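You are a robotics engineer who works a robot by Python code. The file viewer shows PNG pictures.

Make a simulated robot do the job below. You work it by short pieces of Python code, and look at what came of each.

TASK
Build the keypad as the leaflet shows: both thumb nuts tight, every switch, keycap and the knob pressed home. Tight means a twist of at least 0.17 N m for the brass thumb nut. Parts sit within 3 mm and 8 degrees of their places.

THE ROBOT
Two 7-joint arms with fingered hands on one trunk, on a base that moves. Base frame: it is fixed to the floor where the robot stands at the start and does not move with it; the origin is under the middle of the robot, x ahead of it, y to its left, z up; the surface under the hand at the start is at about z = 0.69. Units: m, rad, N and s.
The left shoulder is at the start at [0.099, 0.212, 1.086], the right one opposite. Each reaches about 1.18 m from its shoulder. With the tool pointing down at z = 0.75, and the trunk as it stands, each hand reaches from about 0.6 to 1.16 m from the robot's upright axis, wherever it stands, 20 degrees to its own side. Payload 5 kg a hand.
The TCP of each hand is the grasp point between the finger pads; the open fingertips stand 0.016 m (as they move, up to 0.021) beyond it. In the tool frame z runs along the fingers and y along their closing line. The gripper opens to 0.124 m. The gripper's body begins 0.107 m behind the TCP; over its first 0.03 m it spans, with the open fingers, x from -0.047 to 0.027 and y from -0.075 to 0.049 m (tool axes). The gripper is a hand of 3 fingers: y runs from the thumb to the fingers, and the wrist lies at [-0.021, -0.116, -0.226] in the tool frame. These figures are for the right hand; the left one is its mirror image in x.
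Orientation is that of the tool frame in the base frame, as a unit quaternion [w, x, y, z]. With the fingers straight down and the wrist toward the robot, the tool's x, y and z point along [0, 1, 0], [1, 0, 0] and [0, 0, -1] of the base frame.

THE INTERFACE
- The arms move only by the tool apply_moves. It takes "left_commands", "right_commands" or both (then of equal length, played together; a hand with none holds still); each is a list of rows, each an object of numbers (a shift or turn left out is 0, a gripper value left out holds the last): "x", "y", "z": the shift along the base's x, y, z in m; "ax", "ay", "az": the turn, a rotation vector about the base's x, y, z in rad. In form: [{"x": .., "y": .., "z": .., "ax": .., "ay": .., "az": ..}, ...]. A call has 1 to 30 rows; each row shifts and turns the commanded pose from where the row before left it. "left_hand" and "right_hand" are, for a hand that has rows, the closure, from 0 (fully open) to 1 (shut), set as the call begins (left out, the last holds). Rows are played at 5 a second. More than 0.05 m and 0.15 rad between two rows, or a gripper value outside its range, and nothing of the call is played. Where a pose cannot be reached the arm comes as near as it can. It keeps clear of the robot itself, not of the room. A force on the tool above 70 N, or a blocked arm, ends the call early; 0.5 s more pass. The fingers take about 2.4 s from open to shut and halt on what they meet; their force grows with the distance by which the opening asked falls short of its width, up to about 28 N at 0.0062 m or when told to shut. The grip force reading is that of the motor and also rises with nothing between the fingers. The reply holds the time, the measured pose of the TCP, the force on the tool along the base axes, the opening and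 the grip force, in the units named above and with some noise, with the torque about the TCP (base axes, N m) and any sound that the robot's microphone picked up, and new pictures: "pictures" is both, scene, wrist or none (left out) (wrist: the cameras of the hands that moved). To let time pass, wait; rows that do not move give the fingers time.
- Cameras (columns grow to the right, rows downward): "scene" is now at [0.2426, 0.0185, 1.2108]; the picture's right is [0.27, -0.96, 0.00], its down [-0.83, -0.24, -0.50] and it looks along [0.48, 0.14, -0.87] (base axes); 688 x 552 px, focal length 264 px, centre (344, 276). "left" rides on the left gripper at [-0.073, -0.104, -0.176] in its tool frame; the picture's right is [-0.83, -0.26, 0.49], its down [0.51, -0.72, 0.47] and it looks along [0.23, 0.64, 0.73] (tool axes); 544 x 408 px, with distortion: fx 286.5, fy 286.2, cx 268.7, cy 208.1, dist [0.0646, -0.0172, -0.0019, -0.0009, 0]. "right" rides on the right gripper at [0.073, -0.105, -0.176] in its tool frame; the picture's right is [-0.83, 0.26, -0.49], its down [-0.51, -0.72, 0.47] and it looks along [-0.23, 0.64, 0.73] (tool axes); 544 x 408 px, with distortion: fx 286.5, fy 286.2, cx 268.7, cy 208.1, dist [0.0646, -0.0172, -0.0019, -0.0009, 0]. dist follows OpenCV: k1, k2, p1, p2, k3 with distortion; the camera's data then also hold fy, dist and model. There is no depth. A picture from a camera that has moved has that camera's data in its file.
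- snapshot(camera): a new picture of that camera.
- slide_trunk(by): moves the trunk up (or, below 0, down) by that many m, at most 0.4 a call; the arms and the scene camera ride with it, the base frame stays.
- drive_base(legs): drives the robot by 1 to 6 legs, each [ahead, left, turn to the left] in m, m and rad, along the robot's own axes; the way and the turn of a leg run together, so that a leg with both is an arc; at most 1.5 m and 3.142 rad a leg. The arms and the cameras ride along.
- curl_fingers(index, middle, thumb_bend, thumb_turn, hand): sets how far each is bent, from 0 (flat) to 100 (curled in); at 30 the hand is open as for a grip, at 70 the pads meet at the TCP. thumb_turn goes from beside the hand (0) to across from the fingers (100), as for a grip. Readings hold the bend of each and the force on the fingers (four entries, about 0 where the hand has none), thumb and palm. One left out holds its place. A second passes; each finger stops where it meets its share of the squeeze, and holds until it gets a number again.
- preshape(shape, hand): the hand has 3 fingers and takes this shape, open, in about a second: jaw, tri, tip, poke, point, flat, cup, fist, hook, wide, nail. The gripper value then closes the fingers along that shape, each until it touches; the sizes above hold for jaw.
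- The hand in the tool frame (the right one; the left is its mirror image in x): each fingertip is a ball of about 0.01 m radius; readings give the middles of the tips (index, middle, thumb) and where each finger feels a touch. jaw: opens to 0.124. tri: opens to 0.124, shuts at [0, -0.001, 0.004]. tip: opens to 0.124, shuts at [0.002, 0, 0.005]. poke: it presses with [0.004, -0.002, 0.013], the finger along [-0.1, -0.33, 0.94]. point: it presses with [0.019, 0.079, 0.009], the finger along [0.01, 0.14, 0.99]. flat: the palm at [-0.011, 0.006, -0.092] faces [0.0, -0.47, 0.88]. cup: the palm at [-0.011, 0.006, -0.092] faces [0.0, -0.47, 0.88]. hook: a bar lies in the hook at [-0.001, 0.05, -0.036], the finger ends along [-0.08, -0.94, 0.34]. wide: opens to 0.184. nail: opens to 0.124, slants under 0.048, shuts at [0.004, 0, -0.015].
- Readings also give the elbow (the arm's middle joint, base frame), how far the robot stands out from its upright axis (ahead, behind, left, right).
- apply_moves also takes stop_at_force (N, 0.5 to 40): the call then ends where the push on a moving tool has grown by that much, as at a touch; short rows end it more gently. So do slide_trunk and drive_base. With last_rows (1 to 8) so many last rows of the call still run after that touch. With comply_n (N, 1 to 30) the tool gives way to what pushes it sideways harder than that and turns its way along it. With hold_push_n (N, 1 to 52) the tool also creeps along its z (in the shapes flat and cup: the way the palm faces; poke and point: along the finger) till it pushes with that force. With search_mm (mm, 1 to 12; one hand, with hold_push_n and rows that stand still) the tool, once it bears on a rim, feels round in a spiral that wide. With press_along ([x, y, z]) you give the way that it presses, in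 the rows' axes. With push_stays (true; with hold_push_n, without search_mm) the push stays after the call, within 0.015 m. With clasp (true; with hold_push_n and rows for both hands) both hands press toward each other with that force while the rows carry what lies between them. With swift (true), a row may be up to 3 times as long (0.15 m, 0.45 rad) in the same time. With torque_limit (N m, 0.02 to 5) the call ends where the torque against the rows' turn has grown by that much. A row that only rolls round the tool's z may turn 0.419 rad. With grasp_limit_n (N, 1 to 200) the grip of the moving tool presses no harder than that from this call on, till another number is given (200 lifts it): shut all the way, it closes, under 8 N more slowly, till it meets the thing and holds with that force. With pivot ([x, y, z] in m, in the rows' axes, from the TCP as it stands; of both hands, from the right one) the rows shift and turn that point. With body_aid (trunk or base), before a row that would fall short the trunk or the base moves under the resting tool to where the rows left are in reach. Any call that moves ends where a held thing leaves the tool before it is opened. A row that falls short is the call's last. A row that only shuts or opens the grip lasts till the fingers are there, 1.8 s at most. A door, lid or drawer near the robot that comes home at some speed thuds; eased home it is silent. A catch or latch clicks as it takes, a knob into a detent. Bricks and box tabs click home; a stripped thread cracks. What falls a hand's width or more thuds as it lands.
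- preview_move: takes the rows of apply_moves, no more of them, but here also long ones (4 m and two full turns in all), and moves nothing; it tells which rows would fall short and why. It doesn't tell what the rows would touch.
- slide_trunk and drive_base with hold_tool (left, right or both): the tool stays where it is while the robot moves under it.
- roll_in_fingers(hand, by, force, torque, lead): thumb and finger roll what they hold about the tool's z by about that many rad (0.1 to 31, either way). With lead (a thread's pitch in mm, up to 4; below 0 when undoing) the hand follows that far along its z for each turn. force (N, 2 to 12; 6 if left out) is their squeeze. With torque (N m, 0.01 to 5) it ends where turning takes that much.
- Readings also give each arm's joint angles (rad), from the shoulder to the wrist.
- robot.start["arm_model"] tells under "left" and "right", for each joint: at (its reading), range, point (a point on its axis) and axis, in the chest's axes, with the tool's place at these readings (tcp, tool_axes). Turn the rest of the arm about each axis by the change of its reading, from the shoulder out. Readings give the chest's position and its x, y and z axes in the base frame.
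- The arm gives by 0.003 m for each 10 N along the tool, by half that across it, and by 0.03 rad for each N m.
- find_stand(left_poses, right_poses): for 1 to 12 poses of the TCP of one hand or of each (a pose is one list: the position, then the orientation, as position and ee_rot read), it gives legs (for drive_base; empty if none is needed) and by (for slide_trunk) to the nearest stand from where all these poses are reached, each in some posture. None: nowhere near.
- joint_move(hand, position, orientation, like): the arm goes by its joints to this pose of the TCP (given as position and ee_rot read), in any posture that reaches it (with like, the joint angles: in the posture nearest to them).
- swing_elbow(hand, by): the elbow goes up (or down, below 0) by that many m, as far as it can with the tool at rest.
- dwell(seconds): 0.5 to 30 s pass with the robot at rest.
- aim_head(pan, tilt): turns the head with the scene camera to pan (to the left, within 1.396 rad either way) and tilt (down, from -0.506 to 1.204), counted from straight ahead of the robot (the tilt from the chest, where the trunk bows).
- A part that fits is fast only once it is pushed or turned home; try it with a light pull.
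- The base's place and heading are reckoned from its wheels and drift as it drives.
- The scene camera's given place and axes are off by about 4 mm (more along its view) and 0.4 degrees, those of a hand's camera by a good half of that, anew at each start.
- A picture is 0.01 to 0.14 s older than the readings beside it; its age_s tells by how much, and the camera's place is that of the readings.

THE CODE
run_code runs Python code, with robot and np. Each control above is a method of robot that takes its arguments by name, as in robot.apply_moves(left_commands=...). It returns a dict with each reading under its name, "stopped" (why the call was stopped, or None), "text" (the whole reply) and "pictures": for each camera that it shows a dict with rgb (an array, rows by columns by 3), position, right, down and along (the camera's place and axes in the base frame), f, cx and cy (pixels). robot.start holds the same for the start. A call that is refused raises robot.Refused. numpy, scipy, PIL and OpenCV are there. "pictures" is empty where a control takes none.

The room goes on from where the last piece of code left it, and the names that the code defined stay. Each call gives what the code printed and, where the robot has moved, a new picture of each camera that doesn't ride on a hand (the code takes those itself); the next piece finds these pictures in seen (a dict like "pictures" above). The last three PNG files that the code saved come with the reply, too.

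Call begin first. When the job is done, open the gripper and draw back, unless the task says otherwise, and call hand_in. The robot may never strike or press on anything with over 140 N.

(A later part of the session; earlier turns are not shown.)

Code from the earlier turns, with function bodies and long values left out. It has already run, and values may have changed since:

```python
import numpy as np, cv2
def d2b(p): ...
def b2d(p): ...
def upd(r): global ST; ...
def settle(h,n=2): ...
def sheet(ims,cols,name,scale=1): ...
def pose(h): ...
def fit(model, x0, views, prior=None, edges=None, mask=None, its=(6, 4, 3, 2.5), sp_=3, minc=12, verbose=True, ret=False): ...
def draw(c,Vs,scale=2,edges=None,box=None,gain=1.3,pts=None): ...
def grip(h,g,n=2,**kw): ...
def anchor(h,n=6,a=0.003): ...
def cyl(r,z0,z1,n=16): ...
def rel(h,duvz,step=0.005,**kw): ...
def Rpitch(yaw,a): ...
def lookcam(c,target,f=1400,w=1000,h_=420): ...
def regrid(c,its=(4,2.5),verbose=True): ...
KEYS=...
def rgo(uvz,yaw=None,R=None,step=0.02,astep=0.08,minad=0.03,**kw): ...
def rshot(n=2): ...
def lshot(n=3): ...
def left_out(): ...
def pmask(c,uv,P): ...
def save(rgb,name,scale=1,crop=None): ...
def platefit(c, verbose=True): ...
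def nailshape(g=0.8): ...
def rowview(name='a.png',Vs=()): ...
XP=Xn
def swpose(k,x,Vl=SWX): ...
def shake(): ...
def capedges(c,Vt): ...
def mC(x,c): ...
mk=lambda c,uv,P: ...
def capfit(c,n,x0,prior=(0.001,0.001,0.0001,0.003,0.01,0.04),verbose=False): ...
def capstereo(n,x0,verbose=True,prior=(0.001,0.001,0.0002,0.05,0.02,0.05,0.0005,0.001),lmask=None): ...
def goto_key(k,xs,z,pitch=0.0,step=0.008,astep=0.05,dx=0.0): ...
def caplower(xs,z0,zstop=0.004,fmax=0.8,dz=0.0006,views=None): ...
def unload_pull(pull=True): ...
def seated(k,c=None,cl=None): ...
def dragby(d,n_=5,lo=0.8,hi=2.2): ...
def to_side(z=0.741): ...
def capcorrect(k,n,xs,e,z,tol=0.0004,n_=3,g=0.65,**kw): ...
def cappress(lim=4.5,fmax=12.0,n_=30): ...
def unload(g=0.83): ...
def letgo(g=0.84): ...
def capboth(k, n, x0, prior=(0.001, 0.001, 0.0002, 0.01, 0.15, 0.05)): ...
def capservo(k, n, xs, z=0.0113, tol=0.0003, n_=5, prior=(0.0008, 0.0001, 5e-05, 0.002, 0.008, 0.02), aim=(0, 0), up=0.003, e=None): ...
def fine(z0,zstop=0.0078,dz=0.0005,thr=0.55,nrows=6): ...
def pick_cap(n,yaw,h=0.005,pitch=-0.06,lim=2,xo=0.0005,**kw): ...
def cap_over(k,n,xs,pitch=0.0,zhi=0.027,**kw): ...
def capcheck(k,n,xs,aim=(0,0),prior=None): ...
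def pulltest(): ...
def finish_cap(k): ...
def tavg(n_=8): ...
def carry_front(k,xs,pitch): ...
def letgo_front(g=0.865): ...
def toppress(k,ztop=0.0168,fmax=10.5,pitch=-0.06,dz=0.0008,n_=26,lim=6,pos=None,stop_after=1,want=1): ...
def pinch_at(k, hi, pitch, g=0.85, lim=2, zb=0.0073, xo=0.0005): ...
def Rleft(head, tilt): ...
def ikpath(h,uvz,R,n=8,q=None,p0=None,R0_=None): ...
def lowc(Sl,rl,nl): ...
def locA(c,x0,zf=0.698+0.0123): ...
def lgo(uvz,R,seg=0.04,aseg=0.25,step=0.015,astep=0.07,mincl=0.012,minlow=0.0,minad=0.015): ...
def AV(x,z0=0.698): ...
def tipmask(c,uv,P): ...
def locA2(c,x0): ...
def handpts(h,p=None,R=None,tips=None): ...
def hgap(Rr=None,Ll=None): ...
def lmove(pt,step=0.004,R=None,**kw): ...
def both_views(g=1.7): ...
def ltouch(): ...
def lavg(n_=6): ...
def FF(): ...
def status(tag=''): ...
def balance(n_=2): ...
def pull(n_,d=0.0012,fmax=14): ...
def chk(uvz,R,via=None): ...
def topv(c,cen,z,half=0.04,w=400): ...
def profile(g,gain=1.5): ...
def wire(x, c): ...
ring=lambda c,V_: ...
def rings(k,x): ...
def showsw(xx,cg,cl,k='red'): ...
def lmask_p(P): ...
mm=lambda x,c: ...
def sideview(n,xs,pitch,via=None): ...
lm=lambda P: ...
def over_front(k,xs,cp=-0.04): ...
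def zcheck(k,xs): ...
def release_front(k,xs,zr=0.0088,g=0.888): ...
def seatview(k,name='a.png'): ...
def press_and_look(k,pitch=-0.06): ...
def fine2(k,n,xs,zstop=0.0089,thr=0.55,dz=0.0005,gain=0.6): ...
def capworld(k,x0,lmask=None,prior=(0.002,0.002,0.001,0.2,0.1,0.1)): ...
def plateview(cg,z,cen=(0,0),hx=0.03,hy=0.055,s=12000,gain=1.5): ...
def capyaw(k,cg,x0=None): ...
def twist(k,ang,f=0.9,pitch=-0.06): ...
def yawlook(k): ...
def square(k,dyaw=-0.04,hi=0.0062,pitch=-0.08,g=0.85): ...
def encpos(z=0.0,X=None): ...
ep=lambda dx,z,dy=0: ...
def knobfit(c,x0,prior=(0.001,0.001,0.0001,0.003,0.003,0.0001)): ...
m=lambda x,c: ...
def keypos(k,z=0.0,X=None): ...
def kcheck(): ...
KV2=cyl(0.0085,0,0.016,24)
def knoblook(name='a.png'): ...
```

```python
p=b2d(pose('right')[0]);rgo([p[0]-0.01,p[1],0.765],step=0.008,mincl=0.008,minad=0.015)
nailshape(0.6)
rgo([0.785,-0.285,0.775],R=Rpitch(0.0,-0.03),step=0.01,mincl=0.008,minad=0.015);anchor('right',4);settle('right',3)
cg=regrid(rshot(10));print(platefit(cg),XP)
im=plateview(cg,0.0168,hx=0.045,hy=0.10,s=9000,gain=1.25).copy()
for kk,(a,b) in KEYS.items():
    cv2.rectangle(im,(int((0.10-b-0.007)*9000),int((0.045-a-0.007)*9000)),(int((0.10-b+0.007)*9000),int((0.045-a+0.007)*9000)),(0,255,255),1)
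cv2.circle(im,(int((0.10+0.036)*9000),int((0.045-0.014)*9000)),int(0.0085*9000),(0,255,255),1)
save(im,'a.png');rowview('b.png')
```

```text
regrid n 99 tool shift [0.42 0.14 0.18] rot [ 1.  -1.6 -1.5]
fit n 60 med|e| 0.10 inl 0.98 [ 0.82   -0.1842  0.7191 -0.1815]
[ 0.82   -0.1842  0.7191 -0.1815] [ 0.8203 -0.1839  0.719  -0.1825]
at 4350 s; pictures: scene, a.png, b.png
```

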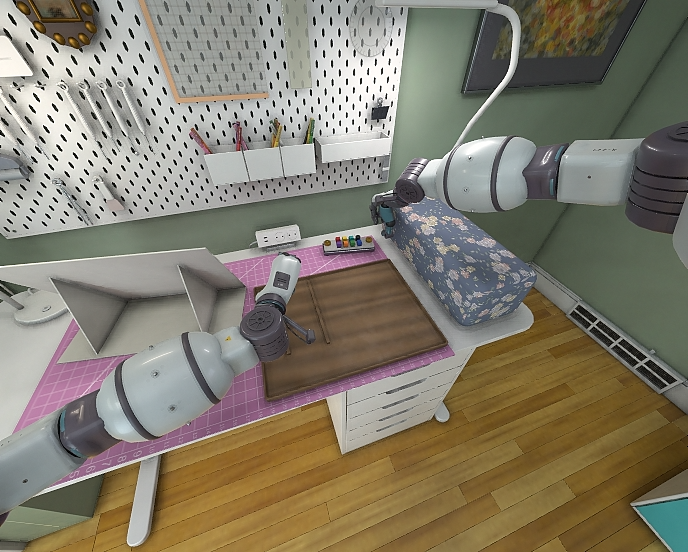

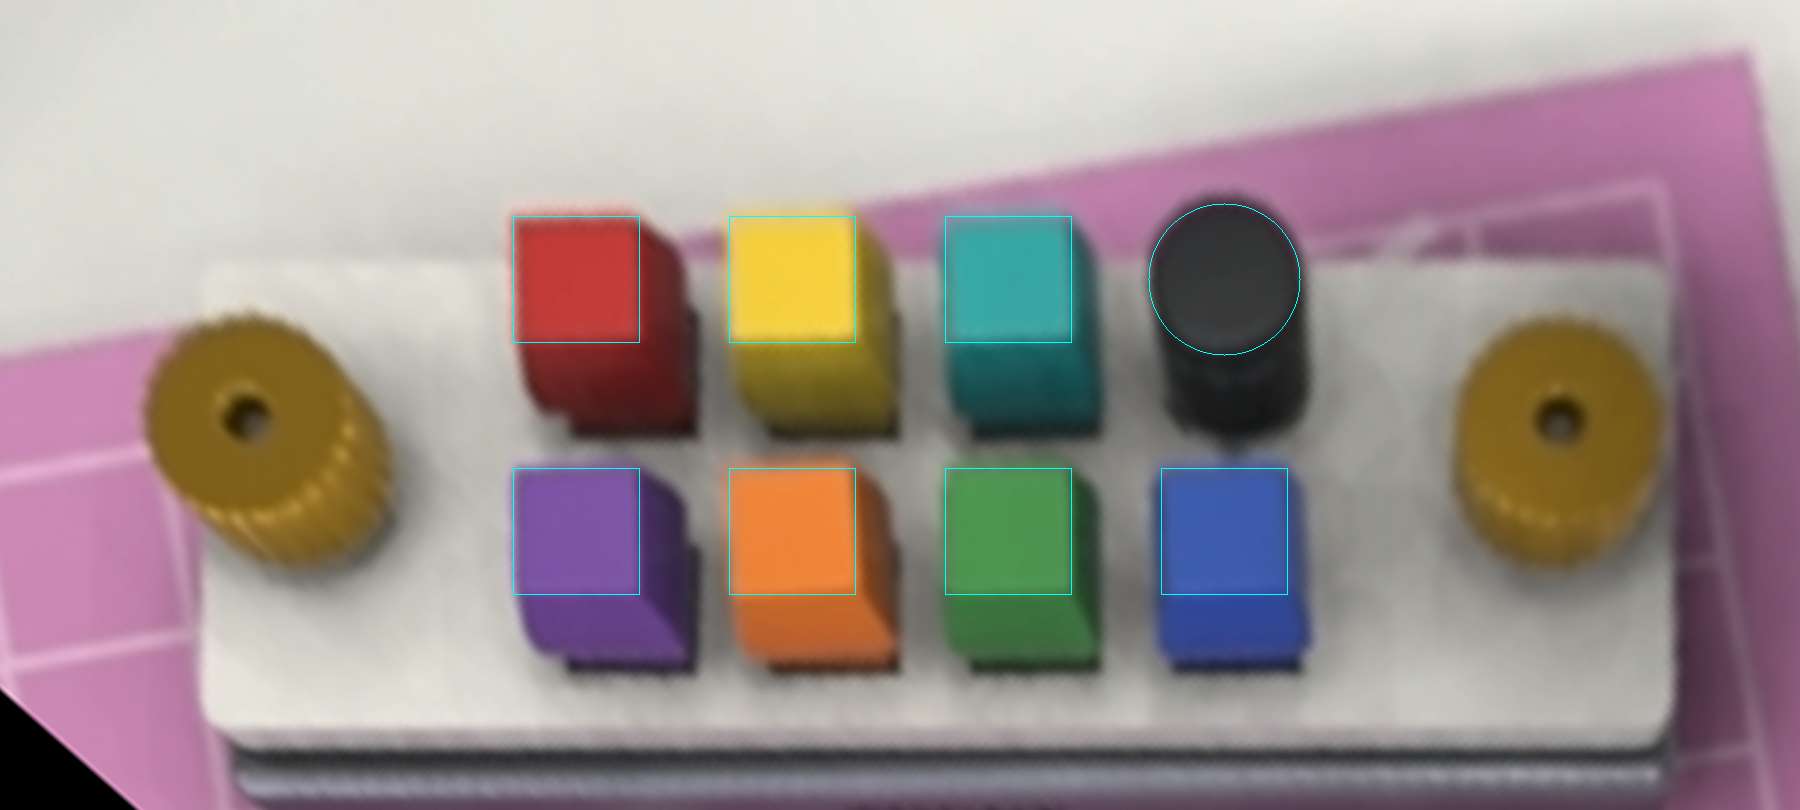

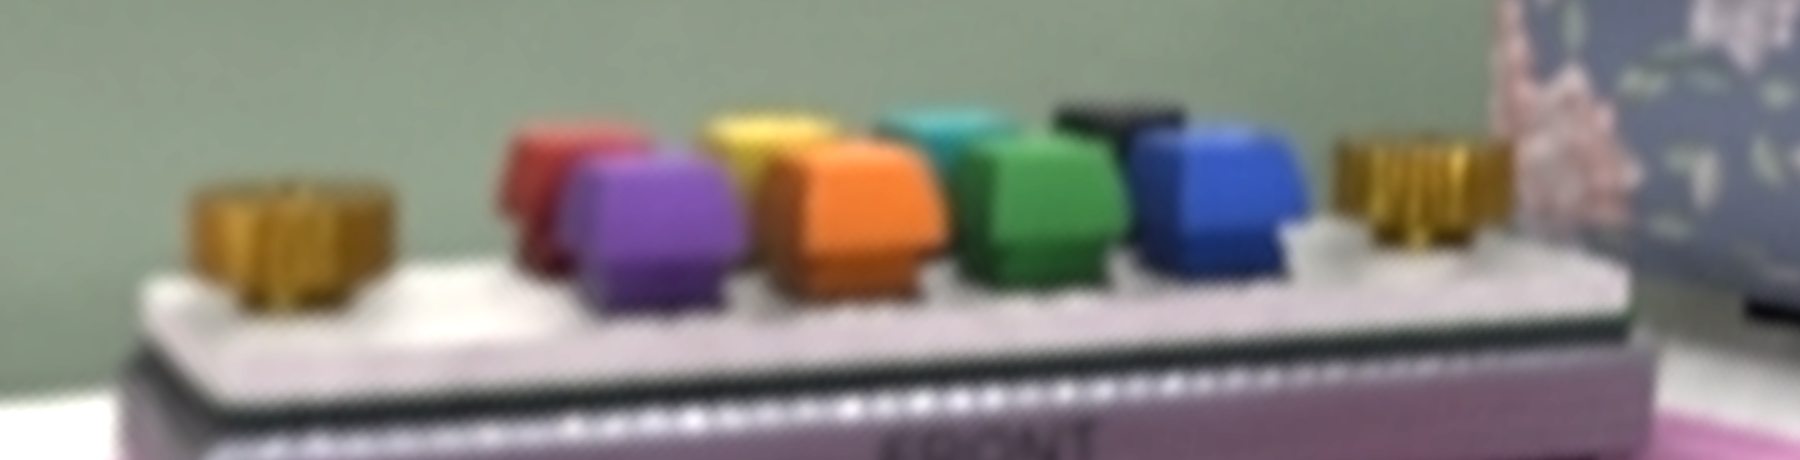

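```python
rgo([0.72,-0.24,0.80],R=Rpitch(0.0,-0.03),step=0.012,mincl=0.008,minad=0.02)
rgo([0.62,-0.23,0.86],R=Rpitch(0.1,0),mincl=0.008,minad=0.02)
left_out();LEFT_IN=False
rgo([0.55,-0.22,0.95],R=Rpitch(0.2,0),mincl=0.015,minad=0.02)
upd(robot.preshape(shape='jaw',hand='right'));upd(robot.preshape(shape='jaw',hand='left'))
grip('right',0.0,4,grasp_limit_n=200);grip('left',0.0,4,grasp_limit_n=200)
r=robot.dwell(seconds=3);print([l for l in r['text'].split('\n') if 'heard' in l or 'gap' in l or 'mean' in l])
s=robot.snapshot(camera='scene')['pictures']['scene']
save(cv2.resize(s['rgb'][215:275,300:400],None,fx=10,fy=10,interpolation=cv2.INTER_CUBIC),'a.png')
```

```text
2 [0.62 0.02 0.88] (np.float64(0.097), 'stand', 'hand') (0.091, 'upper') 0.135 [0.3046 0.516  0.8761]
2 [0.52 0.08 1.  ] (np.float64(0.089), 'stand', 'tip') (0.161, 'upper') 0.173 [0.338  0.5348 0.9485]
3 [0.47 0.33 1.07] (np.float64(0.118), 'stand', 'fing') (0.307, 'upper') 0.434 [0.1676 0.7317 1.0539]
['left_mean force: [0.06, 0.03, 0.0]', 'left_finger_gap: 0.1164', 'right_mean force: [0.12, 0.06, -0.1]', 'right_finger_gap: 0.1154']
at 4369 s; pictures: scene, a.png
```

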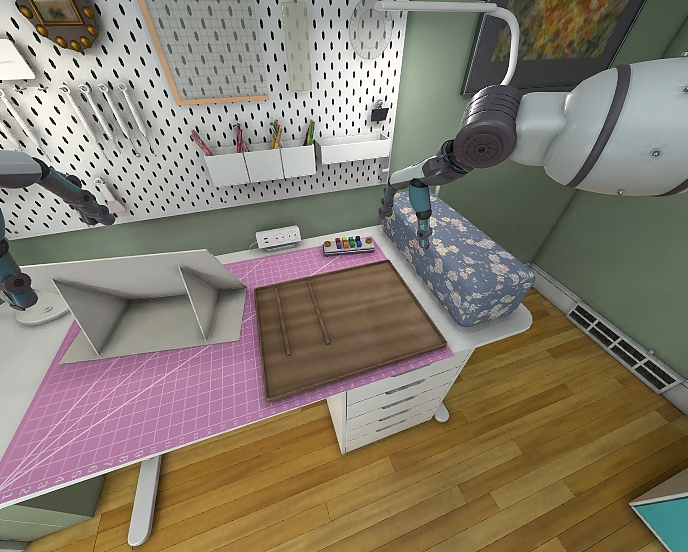

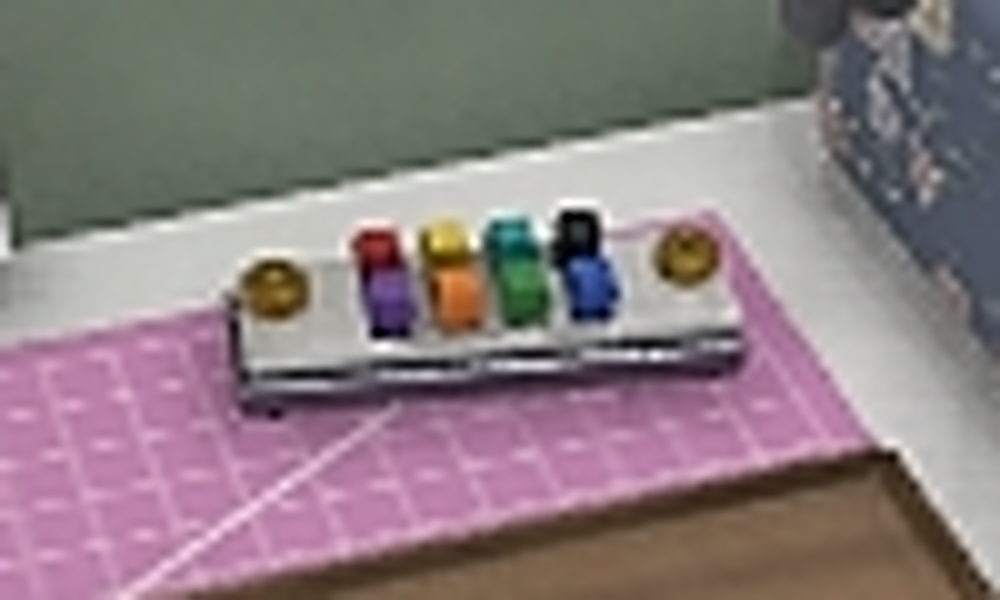

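Request:
hand_in()

```text
Handed in.
```

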